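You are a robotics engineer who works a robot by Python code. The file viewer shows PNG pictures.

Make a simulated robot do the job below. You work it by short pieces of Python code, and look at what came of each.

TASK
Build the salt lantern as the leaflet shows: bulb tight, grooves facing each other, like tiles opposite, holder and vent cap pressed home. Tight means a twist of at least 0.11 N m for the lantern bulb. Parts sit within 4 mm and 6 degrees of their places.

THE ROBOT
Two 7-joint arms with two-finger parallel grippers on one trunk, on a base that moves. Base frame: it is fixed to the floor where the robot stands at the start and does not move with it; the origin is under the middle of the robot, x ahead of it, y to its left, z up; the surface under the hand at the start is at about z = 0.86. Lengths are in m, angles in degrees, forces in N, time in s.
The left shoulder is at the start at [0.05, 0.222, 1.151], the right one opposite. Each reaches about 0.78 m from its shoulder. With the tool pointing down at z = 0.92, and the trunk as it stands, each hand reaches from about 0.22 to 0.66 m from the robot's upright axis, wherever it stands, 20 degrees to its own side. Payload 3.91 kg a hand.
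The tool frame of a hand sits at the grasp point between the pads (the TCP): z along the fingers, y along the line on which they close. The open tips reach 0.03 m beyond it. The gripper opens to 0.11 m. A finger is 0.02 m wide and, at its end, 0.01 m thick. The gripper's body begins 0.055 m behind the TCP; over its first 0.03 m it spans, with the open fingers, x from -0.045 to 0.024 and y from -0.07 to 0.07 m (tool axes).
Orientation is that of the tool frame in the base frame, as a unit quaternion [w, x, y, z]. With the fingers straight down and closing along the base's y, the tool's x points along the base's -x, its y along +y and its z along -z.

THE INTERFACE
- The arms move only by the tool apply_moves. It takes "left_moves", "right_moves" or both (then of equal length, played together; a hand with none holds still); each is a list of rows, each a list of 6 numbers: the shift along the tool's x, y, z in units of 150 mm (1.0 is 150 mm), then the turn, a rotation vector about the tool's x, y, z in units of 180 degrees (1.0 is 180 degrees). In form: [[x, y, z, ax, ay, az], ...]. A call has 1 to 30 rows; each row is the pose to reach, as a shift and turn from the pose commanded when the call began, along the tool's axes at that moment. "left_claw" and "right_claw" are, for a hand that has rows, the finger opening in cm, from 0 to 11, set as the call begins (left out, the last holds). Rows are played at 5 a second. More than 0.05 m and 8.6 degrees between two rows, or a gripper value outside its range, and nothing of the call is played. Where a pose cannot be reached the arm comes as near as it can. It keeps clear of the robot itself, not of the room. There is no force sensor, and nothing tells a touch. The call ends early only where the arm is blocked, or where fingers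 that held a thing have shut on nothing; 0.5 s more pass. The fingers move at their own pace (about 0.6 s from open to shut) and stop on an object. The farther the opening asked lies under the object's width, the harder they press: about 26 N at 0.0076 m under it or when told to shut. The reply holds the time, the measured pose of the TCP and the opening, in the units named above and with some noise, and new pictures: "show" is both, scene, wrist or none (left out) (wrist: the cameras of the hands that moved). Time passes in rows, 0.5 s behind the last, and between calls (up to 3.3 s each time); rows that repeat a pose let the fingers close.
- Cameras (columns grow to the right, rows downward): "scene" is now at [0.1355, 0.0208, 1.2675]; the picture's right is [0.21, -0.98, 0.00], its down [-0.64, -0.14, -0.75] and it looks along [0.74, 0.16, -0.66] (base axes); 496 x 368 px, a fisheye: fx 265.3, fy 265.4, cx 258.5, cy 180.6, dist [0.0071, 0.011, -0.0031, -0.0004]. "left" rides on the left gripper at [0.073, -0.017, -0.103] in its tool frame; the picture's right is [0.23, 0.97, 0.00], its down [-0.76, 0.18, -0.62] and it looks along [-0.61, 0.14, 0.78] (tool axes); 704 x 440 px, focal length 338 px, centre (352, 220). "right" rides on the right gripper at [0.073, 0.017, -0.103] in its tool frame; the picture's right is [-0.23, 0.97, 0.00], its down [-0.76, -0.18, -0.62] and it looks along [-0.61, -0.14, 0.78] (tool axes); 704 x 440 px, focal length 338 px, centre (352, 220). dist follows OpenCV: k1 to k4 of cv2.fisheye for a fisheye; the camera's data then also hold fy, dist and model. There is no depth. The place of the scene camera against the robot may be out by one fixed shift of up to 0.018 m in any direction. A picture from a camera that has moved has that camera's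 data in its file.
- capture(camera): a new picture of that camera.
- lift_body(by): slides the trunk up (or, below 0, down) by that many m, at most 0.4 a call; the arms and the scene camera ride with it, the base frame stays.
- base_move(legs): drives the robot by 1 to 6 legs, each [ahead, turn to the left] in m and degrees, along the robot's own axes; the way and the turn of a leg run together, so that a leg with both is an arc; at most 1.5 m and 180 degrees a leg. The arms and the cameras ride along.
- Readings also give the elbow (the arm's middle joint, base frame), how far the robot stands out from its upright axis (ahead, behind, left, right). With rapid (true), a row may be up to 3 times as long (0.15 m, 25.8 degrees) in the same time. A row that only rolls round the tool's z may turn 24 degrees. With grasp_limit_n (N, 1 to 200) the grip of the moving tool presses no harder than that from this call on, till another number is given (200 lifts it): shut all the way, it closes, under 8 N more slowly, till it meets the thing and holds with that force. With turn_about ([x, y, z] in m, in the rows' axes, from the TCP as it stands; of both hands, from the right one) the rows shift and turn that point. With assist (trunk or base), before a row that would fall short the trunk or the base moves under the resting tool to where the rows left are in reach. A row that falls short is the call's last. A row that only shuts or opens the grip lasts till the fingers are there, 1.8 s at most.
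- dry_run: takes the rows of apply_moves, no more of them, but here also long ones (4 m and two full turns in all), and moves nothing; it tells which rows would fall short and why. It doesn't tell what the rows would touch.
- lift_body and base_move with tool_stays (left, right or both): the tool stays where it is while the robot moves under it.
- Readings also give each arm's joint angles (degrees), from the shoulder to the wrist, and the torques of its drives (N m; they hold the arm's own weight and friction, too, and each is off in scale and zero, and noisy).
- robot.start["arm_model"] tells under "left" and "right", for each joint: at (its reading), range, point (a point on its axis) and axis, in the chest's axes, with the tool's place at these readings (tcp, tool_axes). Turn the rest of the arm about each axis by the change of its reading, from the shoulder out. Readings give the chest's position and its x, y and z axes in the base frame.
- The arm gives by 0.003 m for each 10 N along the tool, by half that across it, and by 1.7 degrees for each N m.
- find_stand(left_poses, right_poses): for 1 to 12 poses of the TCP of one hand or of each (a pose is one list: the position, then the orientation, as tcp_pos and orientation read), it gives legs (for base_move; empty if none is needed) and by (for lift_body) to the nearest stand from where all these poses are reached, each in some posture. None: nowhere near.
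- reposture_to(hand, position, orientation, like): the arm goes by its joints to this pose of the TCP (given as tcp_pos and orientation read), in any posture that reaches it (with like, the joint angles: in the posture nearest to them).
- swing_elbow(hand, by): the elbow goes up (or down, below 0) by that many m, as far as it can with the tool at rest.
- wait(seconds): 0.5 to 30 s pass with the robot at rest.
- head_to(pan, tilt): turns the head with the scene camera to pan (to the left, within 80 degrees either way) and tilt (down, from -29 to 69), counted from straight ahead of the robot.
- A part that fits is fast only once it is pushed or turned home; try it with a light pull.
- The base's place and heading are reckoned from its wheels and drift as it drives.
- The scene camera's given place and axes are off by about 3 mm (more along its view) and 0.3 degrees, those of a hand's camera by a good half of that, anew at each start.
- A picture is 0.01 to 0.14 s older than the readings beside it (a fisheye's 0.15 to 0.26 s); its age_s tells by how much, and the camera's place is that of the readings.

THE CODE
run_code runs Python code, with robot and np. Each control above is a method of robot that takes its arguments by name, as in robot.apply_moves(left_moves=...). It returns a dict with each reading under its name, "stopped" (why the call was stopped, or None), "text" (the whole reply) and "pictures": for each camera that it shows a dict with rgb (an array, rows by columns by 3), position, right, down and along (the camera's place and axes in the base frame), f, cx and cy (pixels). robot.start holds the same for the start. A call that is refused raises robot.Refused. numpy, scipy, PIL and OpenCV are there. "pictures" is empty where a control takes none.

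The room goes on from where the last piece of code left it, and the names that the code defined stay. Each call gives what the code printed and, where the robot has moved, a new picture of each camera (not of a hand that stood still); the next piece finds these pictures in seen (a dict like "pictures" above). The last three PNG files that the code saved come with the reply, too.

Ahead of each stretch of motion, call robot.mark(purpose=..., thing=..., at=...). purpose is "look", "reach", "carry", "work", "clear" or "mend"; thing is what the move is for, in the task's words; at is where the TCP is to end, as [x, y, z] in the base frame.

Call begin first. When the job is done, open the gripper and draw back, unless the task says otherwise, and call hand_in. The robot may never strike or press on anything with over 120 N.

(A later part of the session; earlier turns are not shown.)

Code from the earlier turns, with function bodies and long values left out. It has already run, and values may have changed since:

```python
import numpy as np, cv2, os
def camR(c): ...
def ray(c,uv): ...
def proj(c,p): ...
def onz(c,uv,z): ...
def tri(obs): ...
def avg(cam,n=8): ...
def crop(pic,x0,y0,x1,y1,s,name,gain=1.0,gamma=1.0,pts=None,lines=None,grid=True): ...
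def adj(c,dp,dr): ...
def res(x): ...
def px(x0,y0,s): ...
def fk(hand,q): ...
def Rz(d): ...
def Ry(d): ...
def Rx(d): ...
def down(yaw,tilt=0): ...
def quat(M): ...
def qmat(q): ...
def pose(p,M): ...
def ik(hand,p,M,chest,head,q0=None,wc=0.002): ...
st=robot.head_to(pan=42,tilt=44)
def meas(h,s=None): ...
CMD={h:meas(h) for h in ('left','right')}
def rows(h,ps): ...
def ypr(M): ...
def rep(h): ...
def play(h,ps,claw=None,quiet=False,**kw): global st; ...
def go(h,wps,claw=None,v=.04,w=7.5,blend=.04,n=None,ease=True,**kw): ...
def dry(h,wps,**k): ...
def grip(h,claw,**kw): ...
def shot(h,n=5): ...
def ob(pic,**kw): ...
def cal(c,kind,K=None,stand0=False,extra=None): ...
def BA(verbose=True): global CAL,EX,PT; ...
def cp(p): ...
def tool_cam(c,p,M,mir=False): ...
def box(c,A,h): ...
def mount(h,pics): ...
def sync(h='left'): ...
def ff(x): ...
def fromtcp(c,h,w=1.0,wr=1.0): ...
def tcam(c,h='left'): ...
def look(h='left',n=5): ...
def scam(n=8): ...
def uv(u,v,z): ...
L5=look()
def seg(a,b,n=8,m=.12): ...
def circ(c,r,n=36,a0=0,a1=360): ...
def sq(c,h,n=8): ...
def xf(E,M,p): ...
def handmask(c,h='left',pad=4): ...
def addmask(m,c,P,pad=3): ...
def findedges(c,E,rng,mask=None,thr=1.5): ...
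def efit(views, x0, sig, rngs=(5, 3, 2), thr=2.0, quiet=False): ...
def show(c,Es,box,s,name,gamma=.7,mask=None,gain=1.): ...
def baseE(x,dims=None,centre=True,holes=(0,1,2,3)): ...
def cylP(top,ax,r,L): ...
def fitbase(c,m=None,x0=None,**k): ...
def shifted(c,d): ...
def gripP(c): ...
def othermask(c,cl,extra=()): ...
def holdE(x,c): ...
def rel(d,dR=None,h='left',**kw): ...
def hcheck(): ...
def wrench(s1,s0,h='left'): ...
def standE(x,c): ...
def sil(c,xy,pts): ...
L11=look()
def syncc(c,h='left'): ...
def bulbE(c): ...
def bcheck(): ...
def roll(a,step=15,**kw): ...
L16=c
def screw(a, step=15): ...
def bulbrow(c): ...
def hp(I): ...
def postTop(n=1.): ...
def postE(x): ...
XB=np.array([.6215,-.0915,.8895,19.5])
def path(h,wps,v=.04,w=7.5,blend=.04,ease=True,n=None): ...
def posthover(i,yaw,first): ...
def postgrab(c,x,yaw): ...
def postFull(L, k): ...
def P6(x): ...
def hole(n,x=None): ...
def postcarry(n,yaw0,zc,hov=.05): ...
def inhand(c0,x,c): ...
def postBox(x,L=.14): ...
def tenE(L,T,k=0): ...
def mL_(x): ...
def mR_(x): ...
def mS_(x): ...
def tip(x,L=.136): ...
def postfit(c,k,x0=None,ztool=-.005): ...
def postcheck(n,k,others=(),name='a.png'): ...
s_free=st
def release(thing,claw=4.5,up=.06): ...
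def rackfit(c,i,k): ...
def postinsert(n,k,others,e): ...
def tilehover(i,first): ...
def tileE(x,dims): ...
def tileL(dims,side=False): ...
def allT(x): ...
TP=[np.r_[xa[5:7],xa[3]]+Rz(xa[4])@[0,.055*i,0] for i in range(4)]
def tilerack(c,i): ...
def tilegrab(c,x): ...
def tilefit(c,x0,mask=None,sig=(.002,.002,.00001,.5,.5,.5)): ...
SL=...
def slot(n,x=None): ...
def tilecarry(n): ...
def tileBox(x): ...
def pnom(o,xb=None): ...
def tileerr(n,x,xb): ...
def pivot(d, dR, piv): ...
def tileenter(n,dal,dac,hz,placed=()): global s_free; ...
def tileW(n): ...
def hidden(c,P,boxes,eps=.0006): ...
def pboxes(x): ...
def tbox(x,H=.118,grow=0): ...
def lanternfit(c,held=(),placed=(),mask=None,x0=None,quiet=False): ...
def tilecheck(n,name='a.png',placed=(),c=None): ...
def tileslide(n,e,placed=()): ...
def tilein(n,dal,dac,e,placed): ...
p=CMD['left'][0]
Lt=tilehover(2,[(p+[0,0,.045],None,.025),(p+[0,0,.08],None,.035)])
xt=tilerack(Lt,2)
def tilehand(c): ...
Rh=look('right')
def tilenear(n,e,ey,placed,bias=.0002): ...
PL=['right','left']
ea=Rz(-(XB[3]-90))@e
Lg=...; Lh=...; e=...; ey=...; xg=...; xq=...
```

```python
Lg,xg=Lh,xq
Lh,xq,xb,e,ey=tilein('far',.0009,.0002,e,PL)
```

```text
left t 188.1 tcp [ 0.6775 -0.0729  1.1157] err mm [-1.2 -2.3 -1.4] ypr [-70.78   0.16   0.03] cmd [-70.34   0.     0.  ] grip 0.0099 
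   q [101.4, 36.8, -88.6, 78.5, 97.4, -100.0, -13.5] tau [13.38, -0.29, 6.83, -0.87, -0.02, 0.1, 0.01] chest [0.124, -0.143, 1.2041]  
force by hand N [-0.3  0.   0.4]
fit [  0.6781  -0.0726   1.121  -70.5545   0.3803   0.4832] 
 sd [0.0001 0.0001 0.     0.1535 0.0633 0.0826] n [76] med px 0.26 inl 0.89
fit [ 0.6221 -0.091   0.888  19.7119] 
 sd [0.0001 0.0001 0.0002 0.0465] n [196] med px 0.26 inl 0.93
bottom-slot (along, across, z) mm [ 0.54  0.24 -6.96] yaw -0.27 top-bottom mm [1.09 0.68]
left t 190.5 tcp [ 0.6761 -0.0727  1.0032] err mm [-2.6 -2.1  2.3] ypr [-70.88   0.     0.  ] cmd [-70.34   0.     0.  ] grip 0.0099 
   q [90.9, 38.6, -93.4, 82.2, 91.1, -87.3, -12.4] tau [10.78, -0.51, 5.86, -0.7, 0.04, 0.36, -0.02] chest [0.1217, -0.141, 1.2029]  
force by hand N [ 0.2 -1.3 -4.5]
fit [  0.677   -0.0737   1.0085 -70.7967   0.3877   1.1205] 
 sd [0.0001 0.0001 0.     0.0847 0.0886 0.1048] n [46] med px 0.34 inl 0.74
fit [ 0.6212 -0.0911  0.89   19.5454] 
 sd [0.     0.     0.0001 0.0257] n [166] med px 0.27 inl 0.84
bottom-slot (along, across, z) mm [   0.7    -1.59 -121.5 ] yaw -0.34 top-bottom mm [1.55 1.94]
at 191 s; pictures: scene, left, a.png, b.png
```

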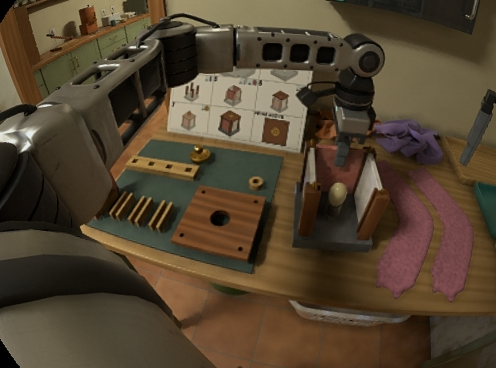

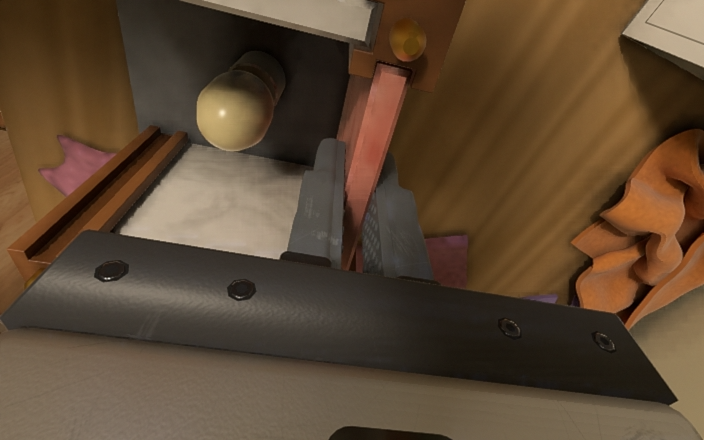

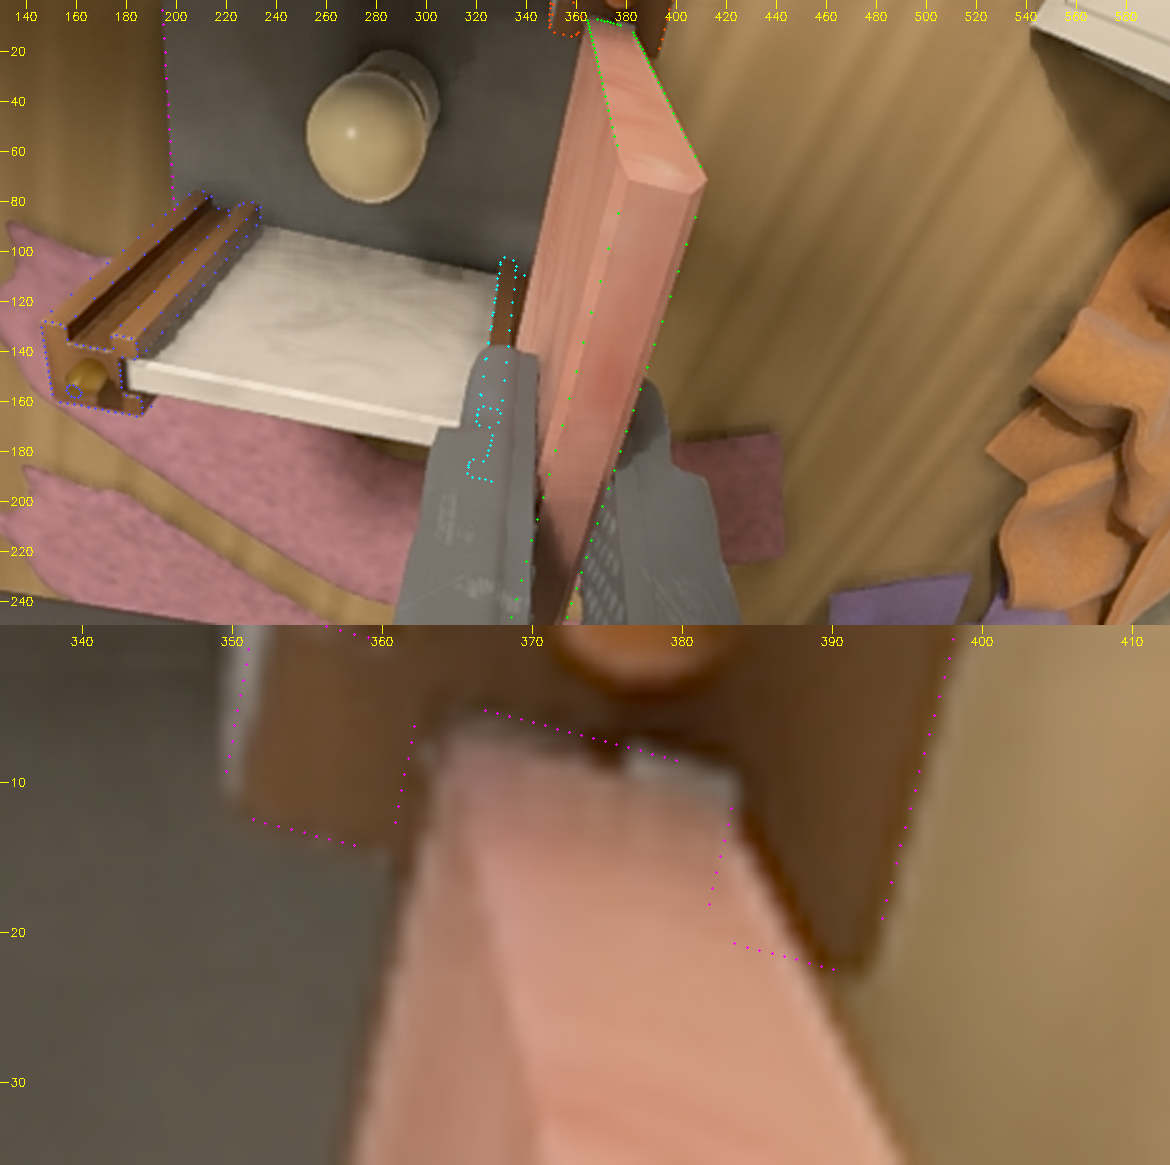

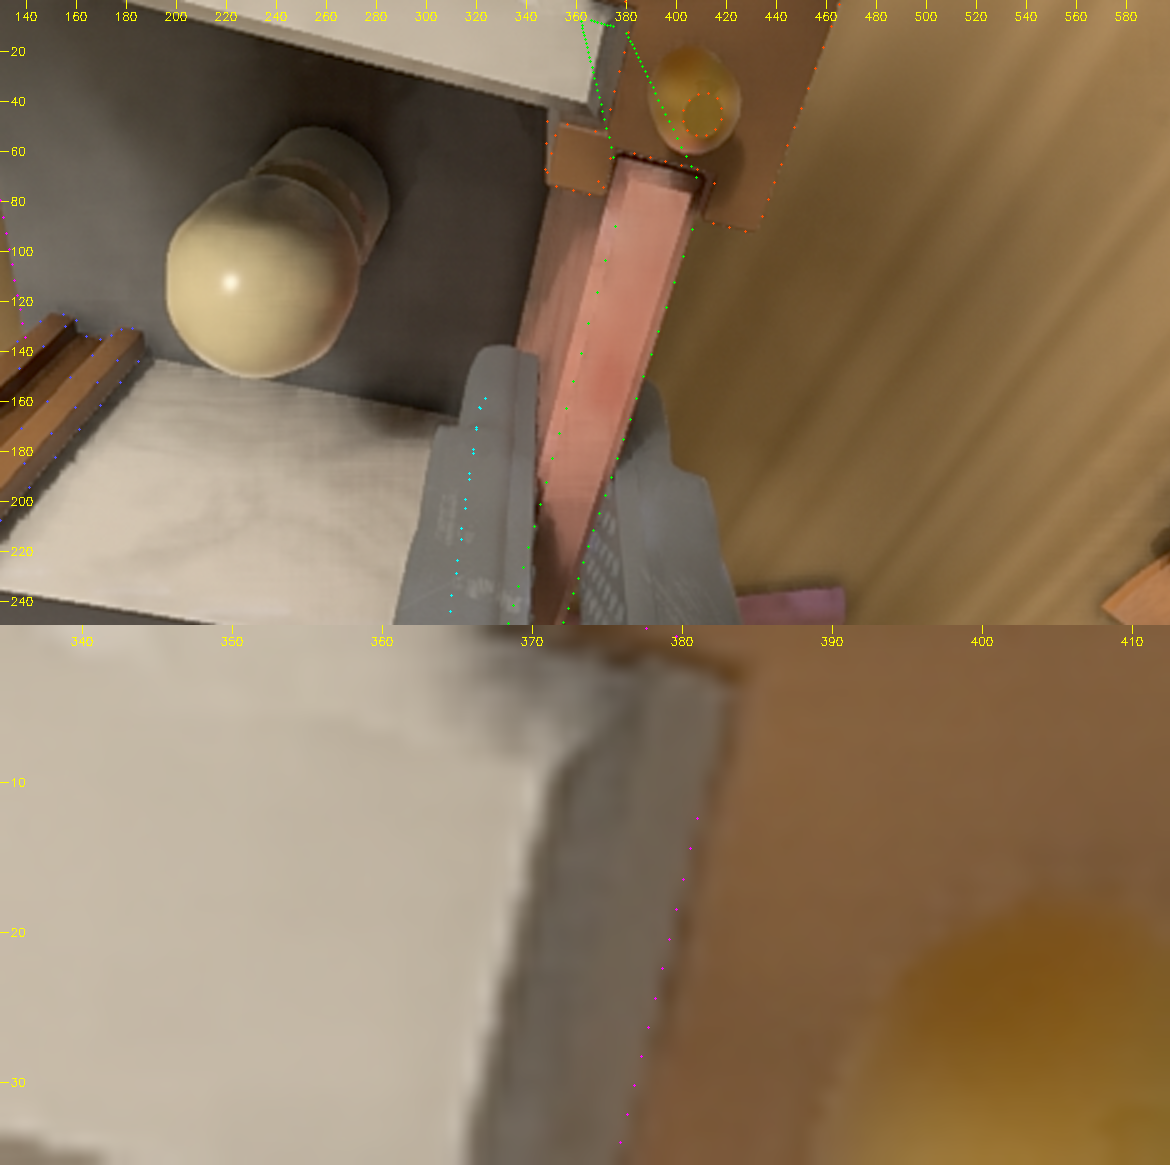

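```python
Lr=release('tile',3.0); p=CMD['left'][0]
Lt=tilehover(3,[(p+[0,0,.045],None,.025),(p+[0,0,.08],None,.035)])
xt=tilerack(Lt,3); assert np.linalg.norm(xt[:3]-TP[3])<.004
Lg=tilegrab(Lt,xt); xg=tilehand(Lg)
assert .009<st['left_grip_width']<.0105
dry('left',tileW('near')); tilecarry('near')
PL=['right','left','far']
Lh,xq,xb,e,ey=tilecheck('near',placed=PL)
Rh=look('right'); crop(Rh,480,0,704,200,5,'b.png',gamma=.7)
```

```text
left t 191.1 tcp [ 0.6761 -0.0729  0.9991] err mm [-2.6 -2.3 -1.8] ypr [-70.88   0.     0.  ] cmd [-70.34   0.     0.  ] grip 0.0298 
   q [90.7, 38.6, -93.5, 82.2, 91.0, -87.0, -12.4] tau [12.14, -0.25, 6.36, -0.38, 0.0, 0.1, 0.01] chest [0.1222, -0.1412, 1.2027]  
20 rows; every row is in reach
left t 195.4 tcp [0.4126 0.3851 1.0367] err mm [-1.4 -0.5  1. ] ypr [13.67  0.37 -0.19] cmd [13.6  0.   0. ] grip 0.0298 
   q [86.5, 128.5, -84.7, 108.5, 93.0, -91.9, 8.7] tau [-2.32, 0.83, 6.19, -0.38, -0.07, 0.11, 0.06] chest [0.1225, -0.1415, 1.2046]  
fit [ 0.4134  0.3835  0.9857 13.7024] 
 sd [0.0001 0.0001 0.     0.0785] n [95] med px 0.29 inl 0.94
left t 196.7 tcp [0.4137 0.3827 0.9809] err mm [ 0.3 -0.8  0.2] ypr [13.67 -0.24  0.09] cmd [13.7  0.   0. ] grip 0.0298 
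   q [87.7, 128.1, -95.5, 108.9, 88.9, -82.3, 9.4] tau [-2.36, 0.71, 6.29, -0.04, -0.05, 0.12, 0.02] chest [0.1235, -0.142, 1.2035]  
left t 197.3 tcp [0.4136 0.3826 0.9809] err mm [ 0.2 -0.9  0.2] ypr [13.67 -0.24  0.09] cmd [13.7  0.   0. ] grip 0.0097 
   q [87.7, 128.2, -95.5, 108.9, 88.9, -82.3, 9.4] tau [-2.14, -0.07, 6.27, -0.65, 0.04, 0.04, -0.02] chest [0.1234, -0.142, 1.2035]  
fit [ 0.4137  0.3833  0.9857 13.9142 -0.1536  0.1851] 
 sd [0.0001 0.0001 0.     0.1487 0.0631 0.0564] n [78] med px 0.22 inl 0.94
26 rows; every row is in reach
left t 202.5 tcp [ 0.5684 -0.1105  1.1355] err mm [ 1.6  0.4 -1. ] ypr [-70.3    0.07   0.09] cmd [-70.5   0.    0. ] grip 0.0099 
   q [104.3, 38.6, -85.3, 102.3, 104.0, -100.9, 10.0] tau [11.42, -0.25, 6.79, -1.78, -0.01, 0.1, -0.03] chest [0.1232, -0.1417, 1.205]  
fit [  0.5678  -0.1094   1.1403 -69.5595   0.0679  -0.7275] 
 sd [0.0001 0.0001 0.     0.0952 0.0665 0.0697] n [75] med px 0.14 inl 0.87
fit [ 0.6221 -0.0907  0.8893 19.4592] 
 sd [0.     0.     0.0001 0.033 ] n [289] med px 0.28 inl 0.90
bottom-slot (along, across, z) mm [-0.09  2.04 11.05] yaw 0.98 top-bottom mm [-0.37 -1.48]
at 203 s; pictures: scene, left, a.png, b.png
```

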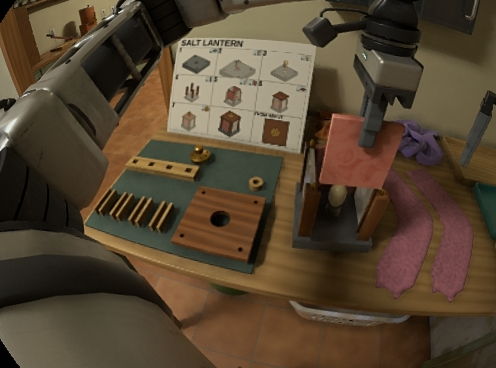

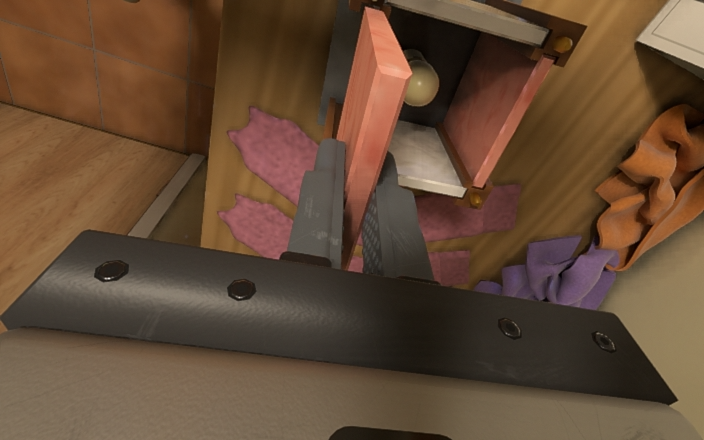

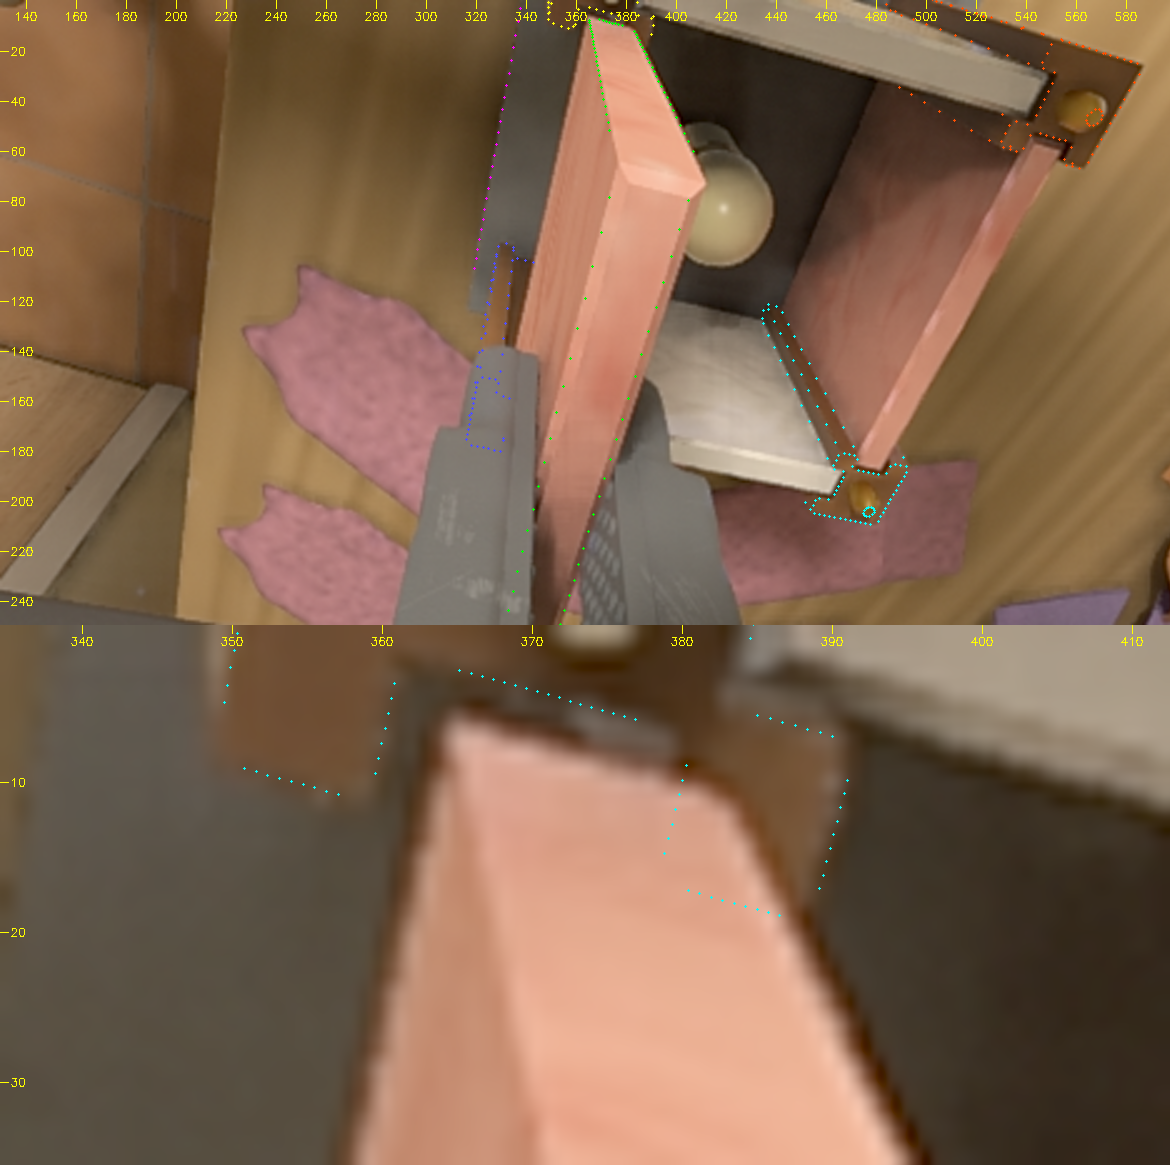

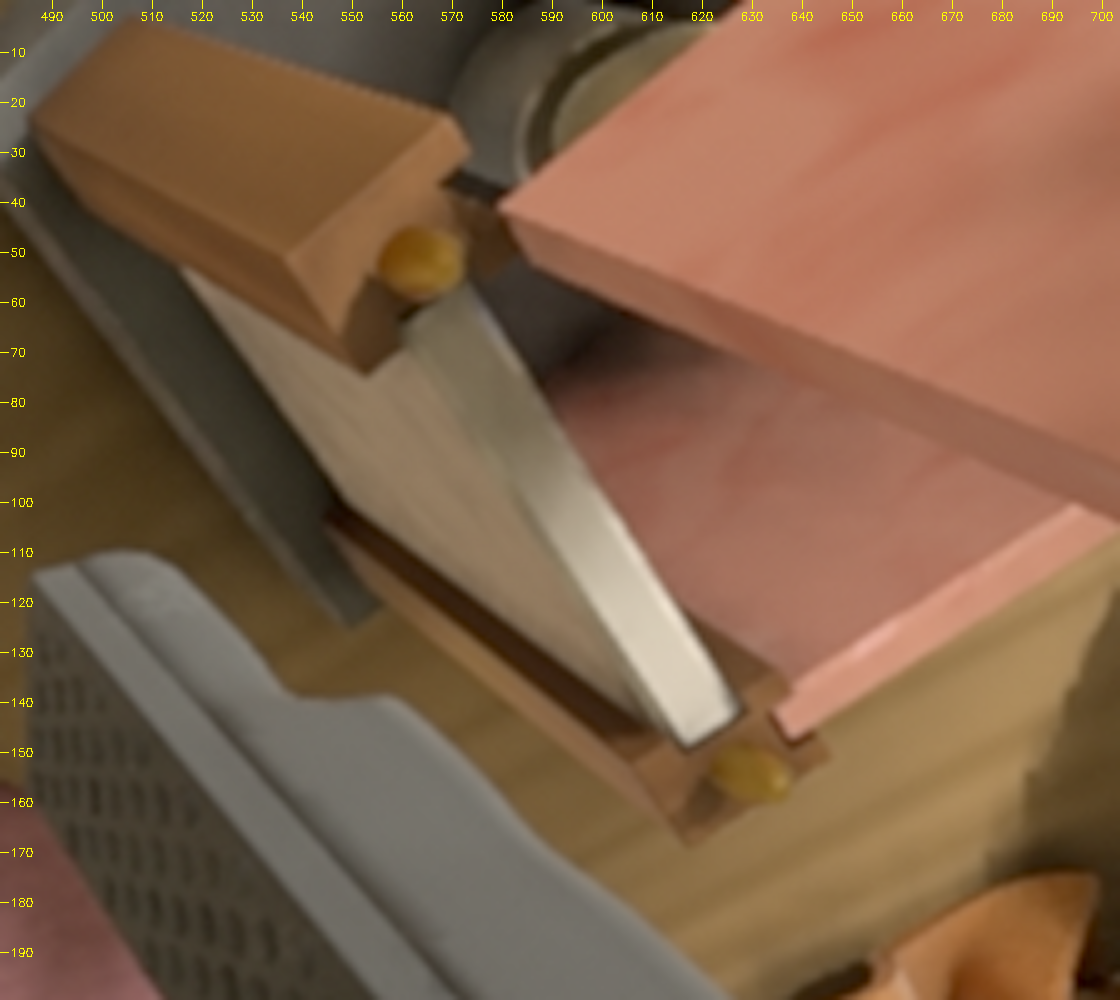

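```python
a_,b_,H_=.0504,.005,.12
TE=np.vstack([seg([-a_,s_*b_,-.002],[-a_,s_*b_,-H_+.002],24,.05) for s_ in(-1,1)]+[seg([-a_,-b_,-H_+.002],[-a_,b_,-H_+.002],8,.25),seg([-a_,b_,-.002],[a_,b_,-.002],30,.04),seg([-a_,-b_,-H_+.002],[a_,-b_,-H_+.002],40,.04)])
Lh,xq,xb,e,ey=tilecheck('near',placed=PL,c=Lh)
xr,vis,m=lanternfit(Rh,tbox(xq,grow=.002),PL,mask=handmask(Rh,'right'),x0=np.r_[.6213,-.0904,.8905,19.5])
Rhs=shifted(Rh,xb[:3]-xr[:3])
TR=np.vstack([seg([a_,s_*b_,-.05],[a_,s_*b_,-H_+.004],24,.05) for s_ in(-1,1)]+[seg([0,-b_,-H_+.004],[a_,-b_,-H_+.004],20,.04)])
xt_=efit([(Rhs,lambda x:xf(TR,P6(xq),x),None)],xq[:3],[.002,.002,.0005],rngs=(3,2)); print(Rz(70.5)@(xt_-xq[:3]))
xn=efit([(Rhs,postE,None)],pnom('NR',xb)[:4],[.002,.002,.00001,1],rngs=(3,2)); print(Rz(70.5)@(xn[:3]-pnom('NR',xb)[:3]))
show(Rhs,[xf(TR,P6(xq),xq[:3]),postE(pnom('NR',xb))],(520,0,660,100),8,'b.png')
```

```text
fit [  0.5688  -0.1105   1.1403 -70.3547   0.5456   0.2746] 
 sd [0.0001 0.0001 0.     0.0669 0.058  0.0443] n [96] med px 0.19 inl 1.00
fit [ 0.6221 -0.0907  0.8893 19.4782] 
 sd [0.     0.     0.0001 0.0338] n [286] med px 0.29 inl 0.91
bottom-slot (along, across, z) mm [-0.35  0.99 11.03] yaw 0.17 top-bottom mm [1.27 0.16]
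fit [ 0.6216 -0.09    0.8907 19.4128] 
 sd [0.0001 0.0001 0.0002 0.0345] n [266] med px 0.23 inl 0.93
fit [ 0.568  -0.1107  1.1404] 
 sd [0.0002 0.0002 0.0005] n [58] med px 0.23 inl 0.97
[-0.0001 -0.0009  0.0001]
fit [  0.5866  -0.1646   1.0093 -71.6985] 
 sd [0.0001 0.0001 0.     0.458 ] n [54] med px 0.25 inl 0.80
[-0.0002 -0.0001 -0.    ]
at 203 s; pictures: a.png, b.png
```

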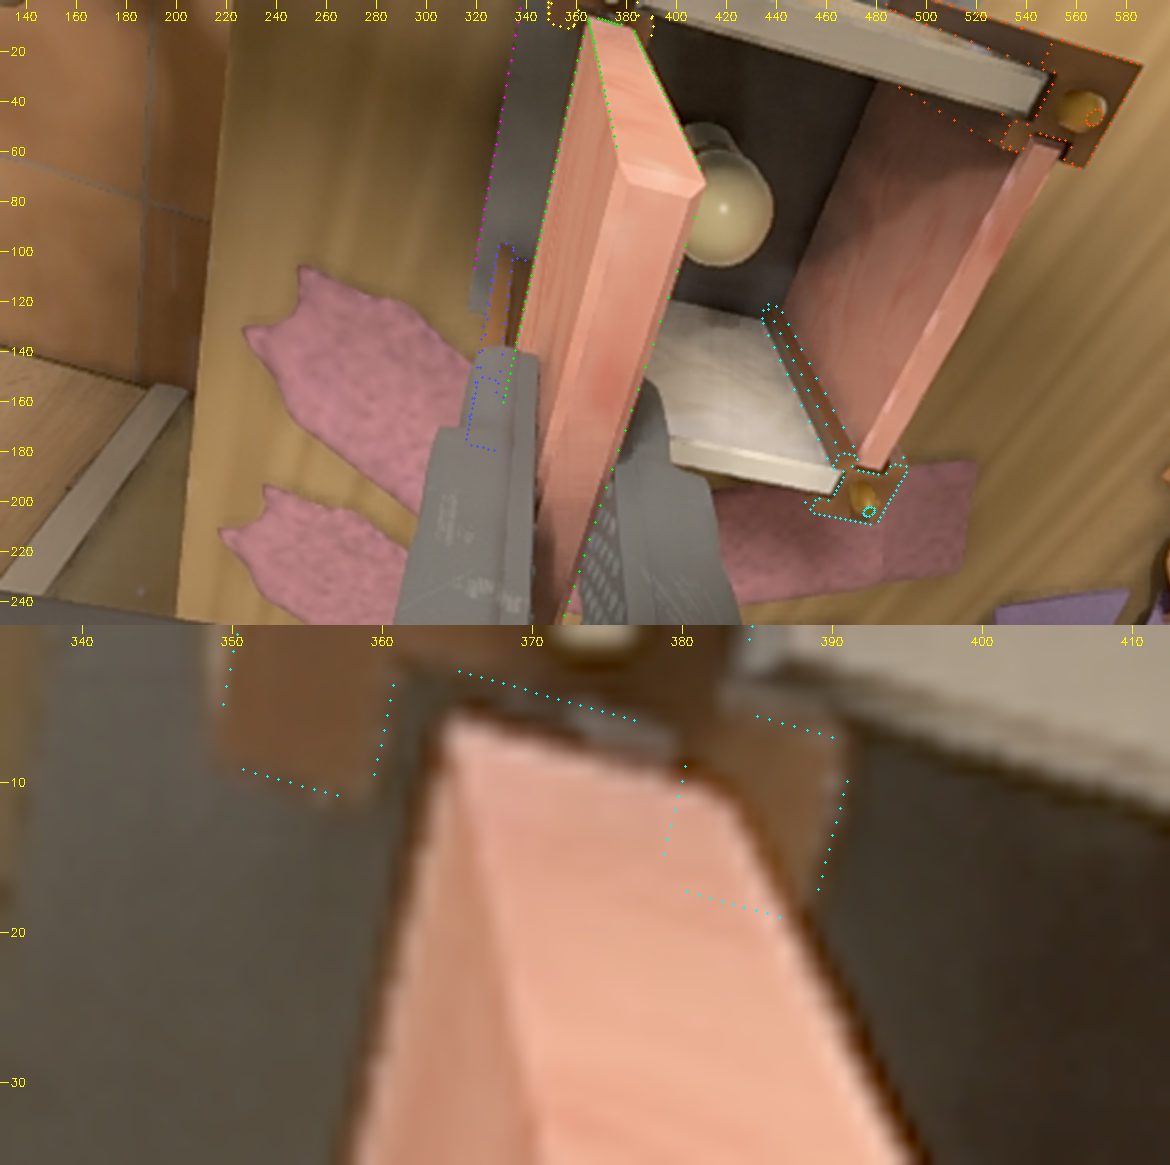

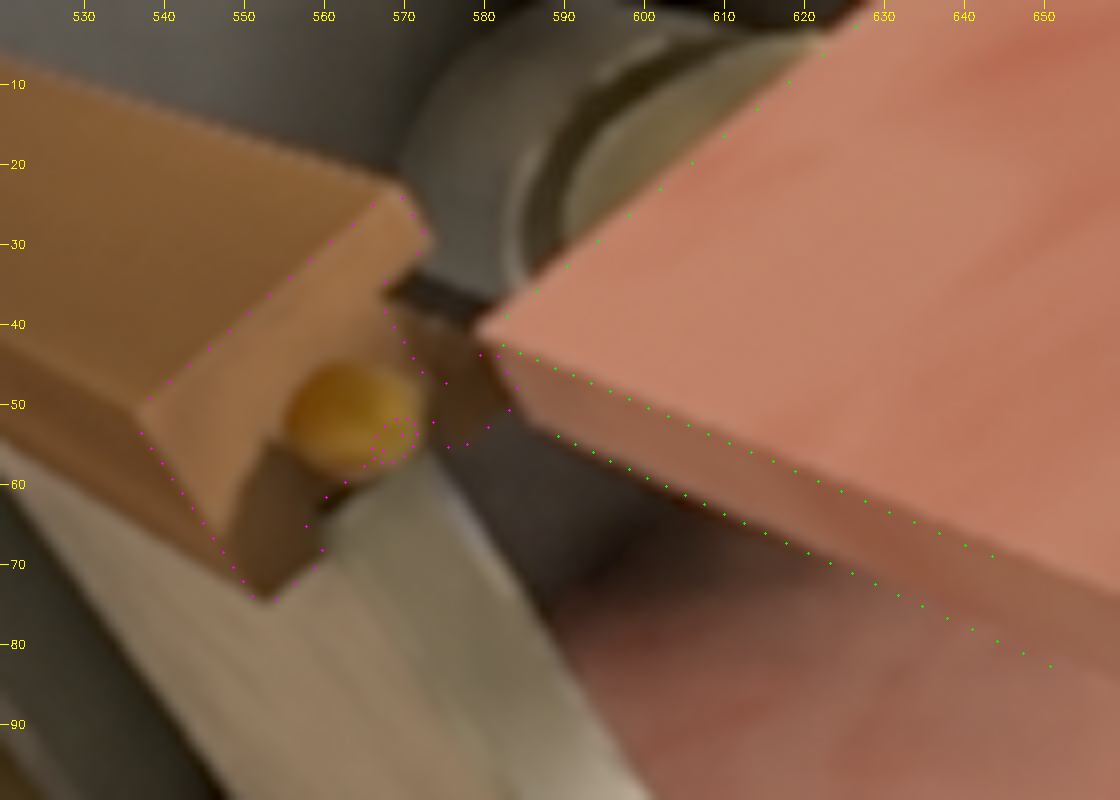

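```python
Lg,xg=Lh,xq
Lh,xq,xb,e,ey=tilein('near',.00045,-.0009,e,PL)
```

```text
left t 203.8 tcp [ 0.5678 -0.1101  1.1157] err mm [ 1.7  1.5 -1.8] ypr [-70.3    0.07   0.09] cmd [-70.5   0.    0. ] grip 0.0099 
   q [102.2, 39.0, -86.1, 103.8, 102.0, -99.0, 10.5] tau [11.6, -0.2, 6.86, -1.22, -0.08, 0.11, 0.06] chest [0.1232, -0.1417, 1.205]  
force by hand N [ 0.2 -0.   0.1]
fit [  0.5682  -0.1101   1.1205 -70.3664   0.5509   0.2961] 
 sd [0.0001 0.0001 0.     0.0635 0.0582 0.041 ] n [97] med px 0.20 inl 1.00
fit [ 0.6219 -0.0896  0.8892 19.4071] 
 sd [0.     0.     0.0001 0.032 ] n [292] med px 0.26 inl 0.88
bottom-slot (along, across, z) mm [ 0.17  0.42 -8.71] yaw 0.23 top-bottom mm [1.29 0.2 ]
left t 206.3 tcp [ 0.5681 -0.111   1.0026] err mm [ 2.   0.6 -0.4] ypr [-70.3   -0.16  -0.03] cmd [-70.5   0.    0. ] grip 0.0099 
   q [90.9, 40.4, -93.2, 106.9, 90.0, -87.2, 10.9] tau [10.37, 0.17, 6.18, -1.01, -0.41, 0.1, 0.1] chest [0.1238, -0.1421, 1.2042]  
force by hand N [ 1.7  0.2 -2.9]
fit [  0.5694  -0.1097   1.0074 -68.1438   2.0441   2.0647] 
 sd [0.0001 0.0001 0.     0.1583 0.241  0.1121] n [48] med px 0.54 inl 0.62
fit [ 0.6216 -0.091   0.8894 19.448 ] 
 sd [0.     0.     0.0002 0.0277] n [176] med px 0.40 inl 0.82
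bottom-slot (along, across, z) mm [  -5.16   -0.16 -121.8 ] yaw 2.41 top-bottom mm [5.47 2.65]
at 206 s; pictures: scene, left, a.png, b.png
```

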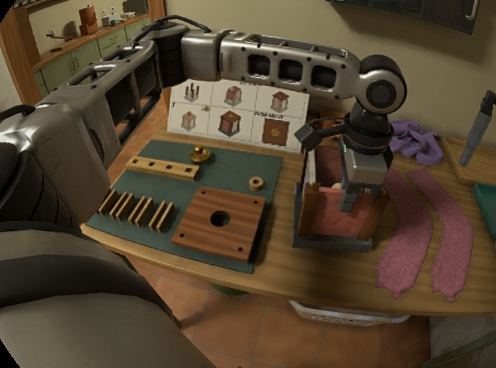

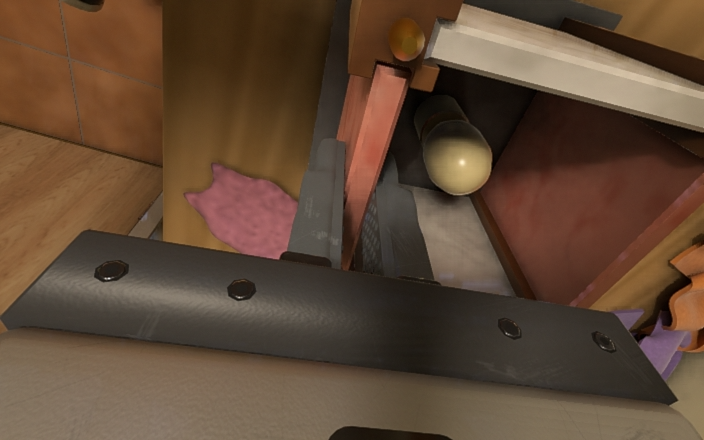

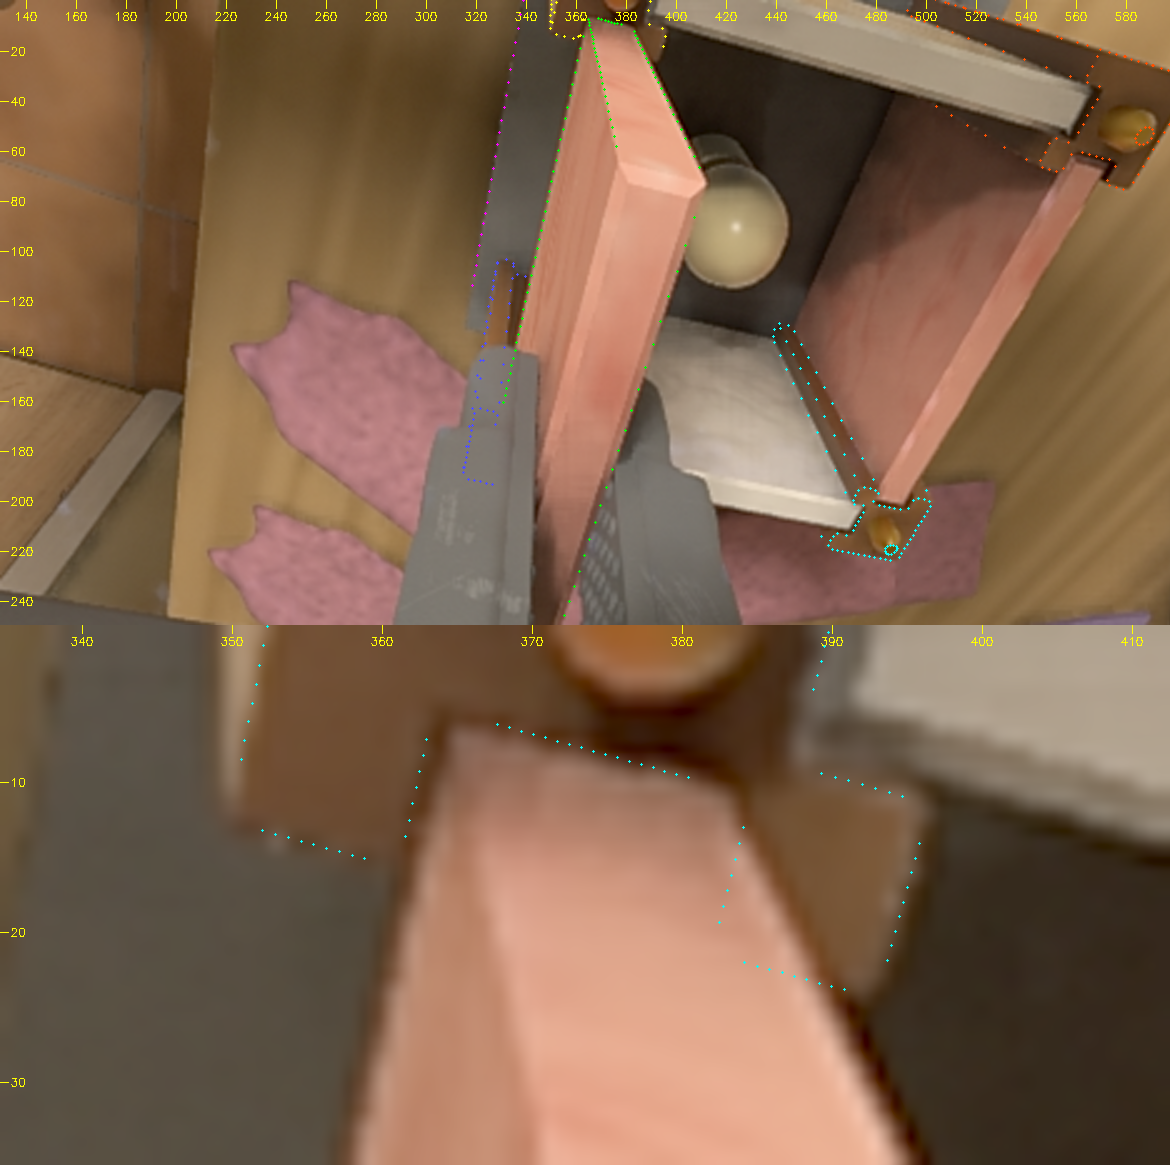

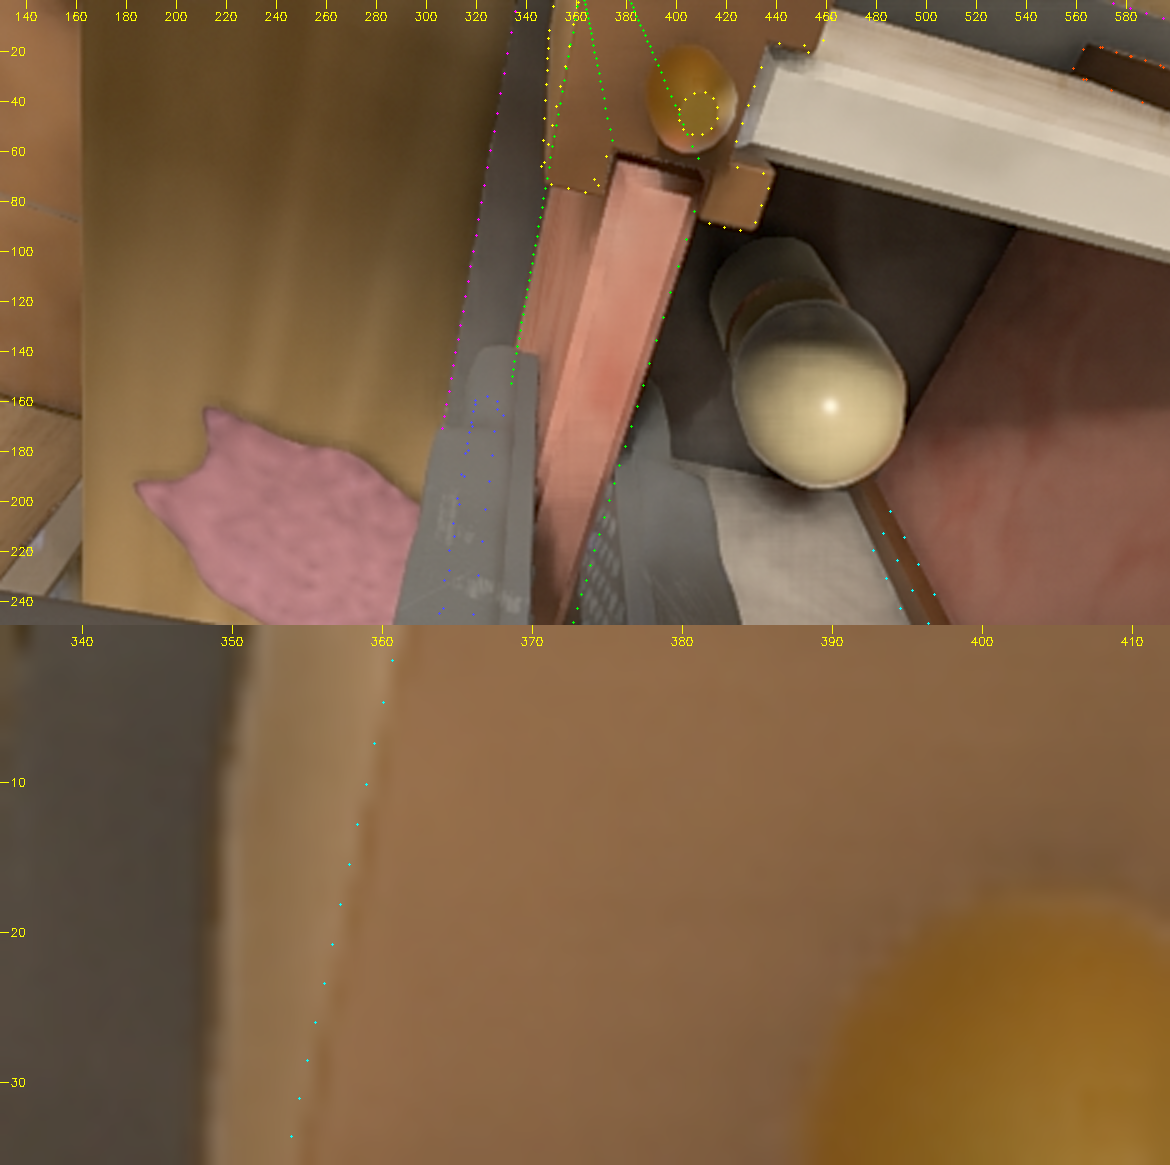

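```python
def roofL(dm):
    hs,sp,rp,rc=dm
    return np.vstack([sq([0,0,0],hs,30),circ([0,0,0],rc,48)]+[circ([i*sp,j*sp,0],rp,14) for i in(-1,1) for j in(-1,1)])
RC=np.mean([PT[k] for k in('roofNR','roofNL','roofFL','roofFR')],0); print(RC)
vs=[L11,L5,L16,cp('L0'),cp('R0')]
xr=efit([(c,lambda x:xf(roofL(x[4:]),Rz(x[3]),x[:3]),handmask(c) if 'M' in c else None) for c in vs],[*RC[:2],.898,13.6,.0755,.058,.0042,.018],[.002,.002,.002,1,.001,.00001,.001,.001])
RD=xr[4:]; RE=roofL(RD)
def roofB(t): return xf(np.vstack([sq([0,0,-t],RD[0],30),circ([0,0,-t],RD[3],48)]),Rz(xr[3]),xr[:3])
show(L11,[xf(RE,Rz(xr[3]),xr[:3]),roofB(.012)],(380,60,704,310),4,'a.png',gamma=.55)
S=scam(); show(S,[xf(RE[::3],Rz(xr[3]),xr[:3])],(160,175,280,280),9,'b.png',gamma=.55)
```

```text
[0.497 0.101 0.899]
fit [ 0.4973  0.101   0.8985 13.5602  0.0751  0.058   0.0043  0.0201] 
 sd [0.     0.     0.     0.0317 0.     0.     0.     0.    ] n [120, 84, 9, 167, 174] med px 0.22 inl 0.88
at 206 s; pictures: a.png, b.png
```

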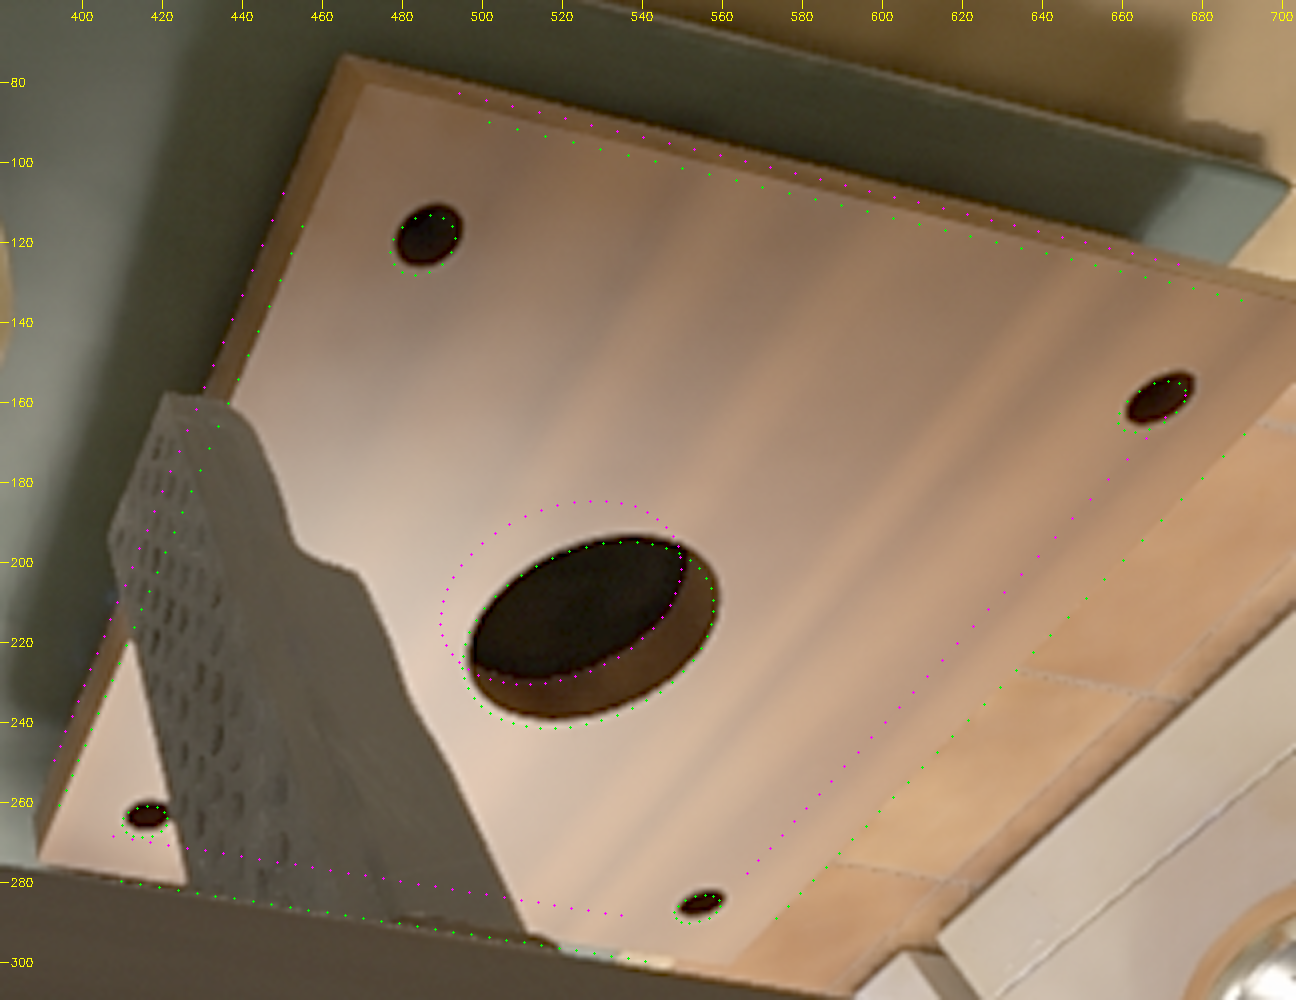

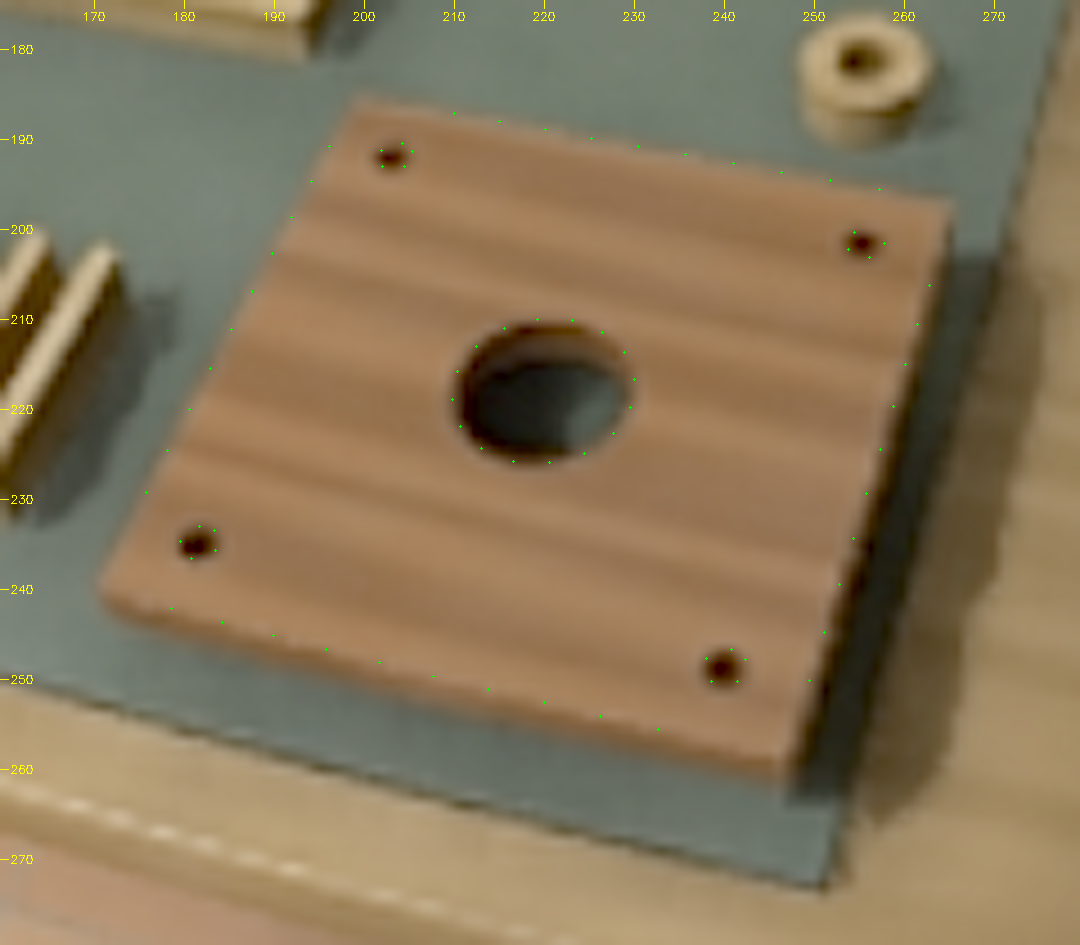

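```python
RD=np.array([.075,.058,.0043,.020]); RE=roofL(RD); XR=np.array([.4973,.101,.898,13.56])
Lr=release('tile',3.4); p=CMD['left'][0]
def roofG(x): return x[:3]+Rz(x[3])@[0,.0464,.014]
G=roofG(XR); M=down(13.56)
W=[(p+[0,0,.045],None,.025),(p+[0,0,.075],None,.035),(np.r_[.52,.05,1.075],down(-15)),(G+[0,0,.11],M),(G+[0,0,.045],M,.025)]
dry('left',W)
robot.mark(purpose='reach',thing='roof',at=G.tolist())
go('left',W,w=8.2,blend=.03,claw=7.5)
Lf=look()
xf_=efit([(Lf,lambda x:xf(RE,Rz(x[3]),x[:3]),handmask(Lf))],XR,[.003,.003,.002,1],rngs=(6,3,2))
show(Lf,[xf(RE,Rz(xf_[3]),xf_[:3])],(60,0,500,280),2.8,'a.png')
Rl=look('right');Sl=scam()
PL=['right','left','far','near']
xlr,vis,m=lanternfit(Rl,(),PL,mask=handmask(Rl,'right'),x0=np.r_[.6213,-.0904,.8905,19.5])
show(Rl,[xf(E,Rz(xlr[3]),xlr[:3]) for E in vis.values() if len(E)],(440,0,704,200),4.5,'b.png')
xls,vis,m=lanternfit(Sl,(),PL,x0=np.r_[.621,-.0912,.890,19.5])
show(Sl,[xf(E[::2],Rz(xls[3]),xls[:3]) for E in vis.values() if len(E)],(280,130,400,260),8,'c.png')
```

```text
left t 207.0 tcp [ 0.5683 -0.1101  1.0025] err mm [ 2.2  1.5 -0.5] ypr [-70.37   0.29   0.22] cmd [-70.5   0.    0. ] grip 0.0337 
   q [90.9, 40.1, -93.4, 106.9, 89.7, -87.4, 11.2] tau [10.59, 0.0, 6.47, -0.08, 0.04, 0.08, -0.01] chest [0.1241, -0.1422, 1.2041]  
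19 rows; every row is in reach
left t 210.9 tcp [0.4847 0.1455 0.9546] err mm [-1.7 -0.6 -2.4] ypr [13.78 -0.11 -0.01] cmd [13.56  0.    0.  ] grip 0.0755 
   q [86.5, 96.5, -100.4, 131.7, 80.8, -79.3, 64.6] tau [2.95, 0.29, 5.27, 0.38, -0.01, 0.13, 0.02] chest [0.1243, -0.1422, 1.2043]  
fit [ 0.4961  0.1009  0.896  13.6014] 
 sd [0.0001 0.     0.0001 0.0406] n [143] med px 0.19 inl 0.90
fit [ 0.6217 -0.0901  0.8903 19.5087] 
 sd [0.0001 0.0001 0.0002 0.0351] n [275] med px 0.18 inl 0.90
fit [ 0.6208 -0.0914  0.8899 19.5512] 
 sd [0.0002 0.0001 0.0003 0.0717] n [519] med px 0.37 inl 0.76
at 211 s; pictures: scene, left, a.png, b.png, c.png
```

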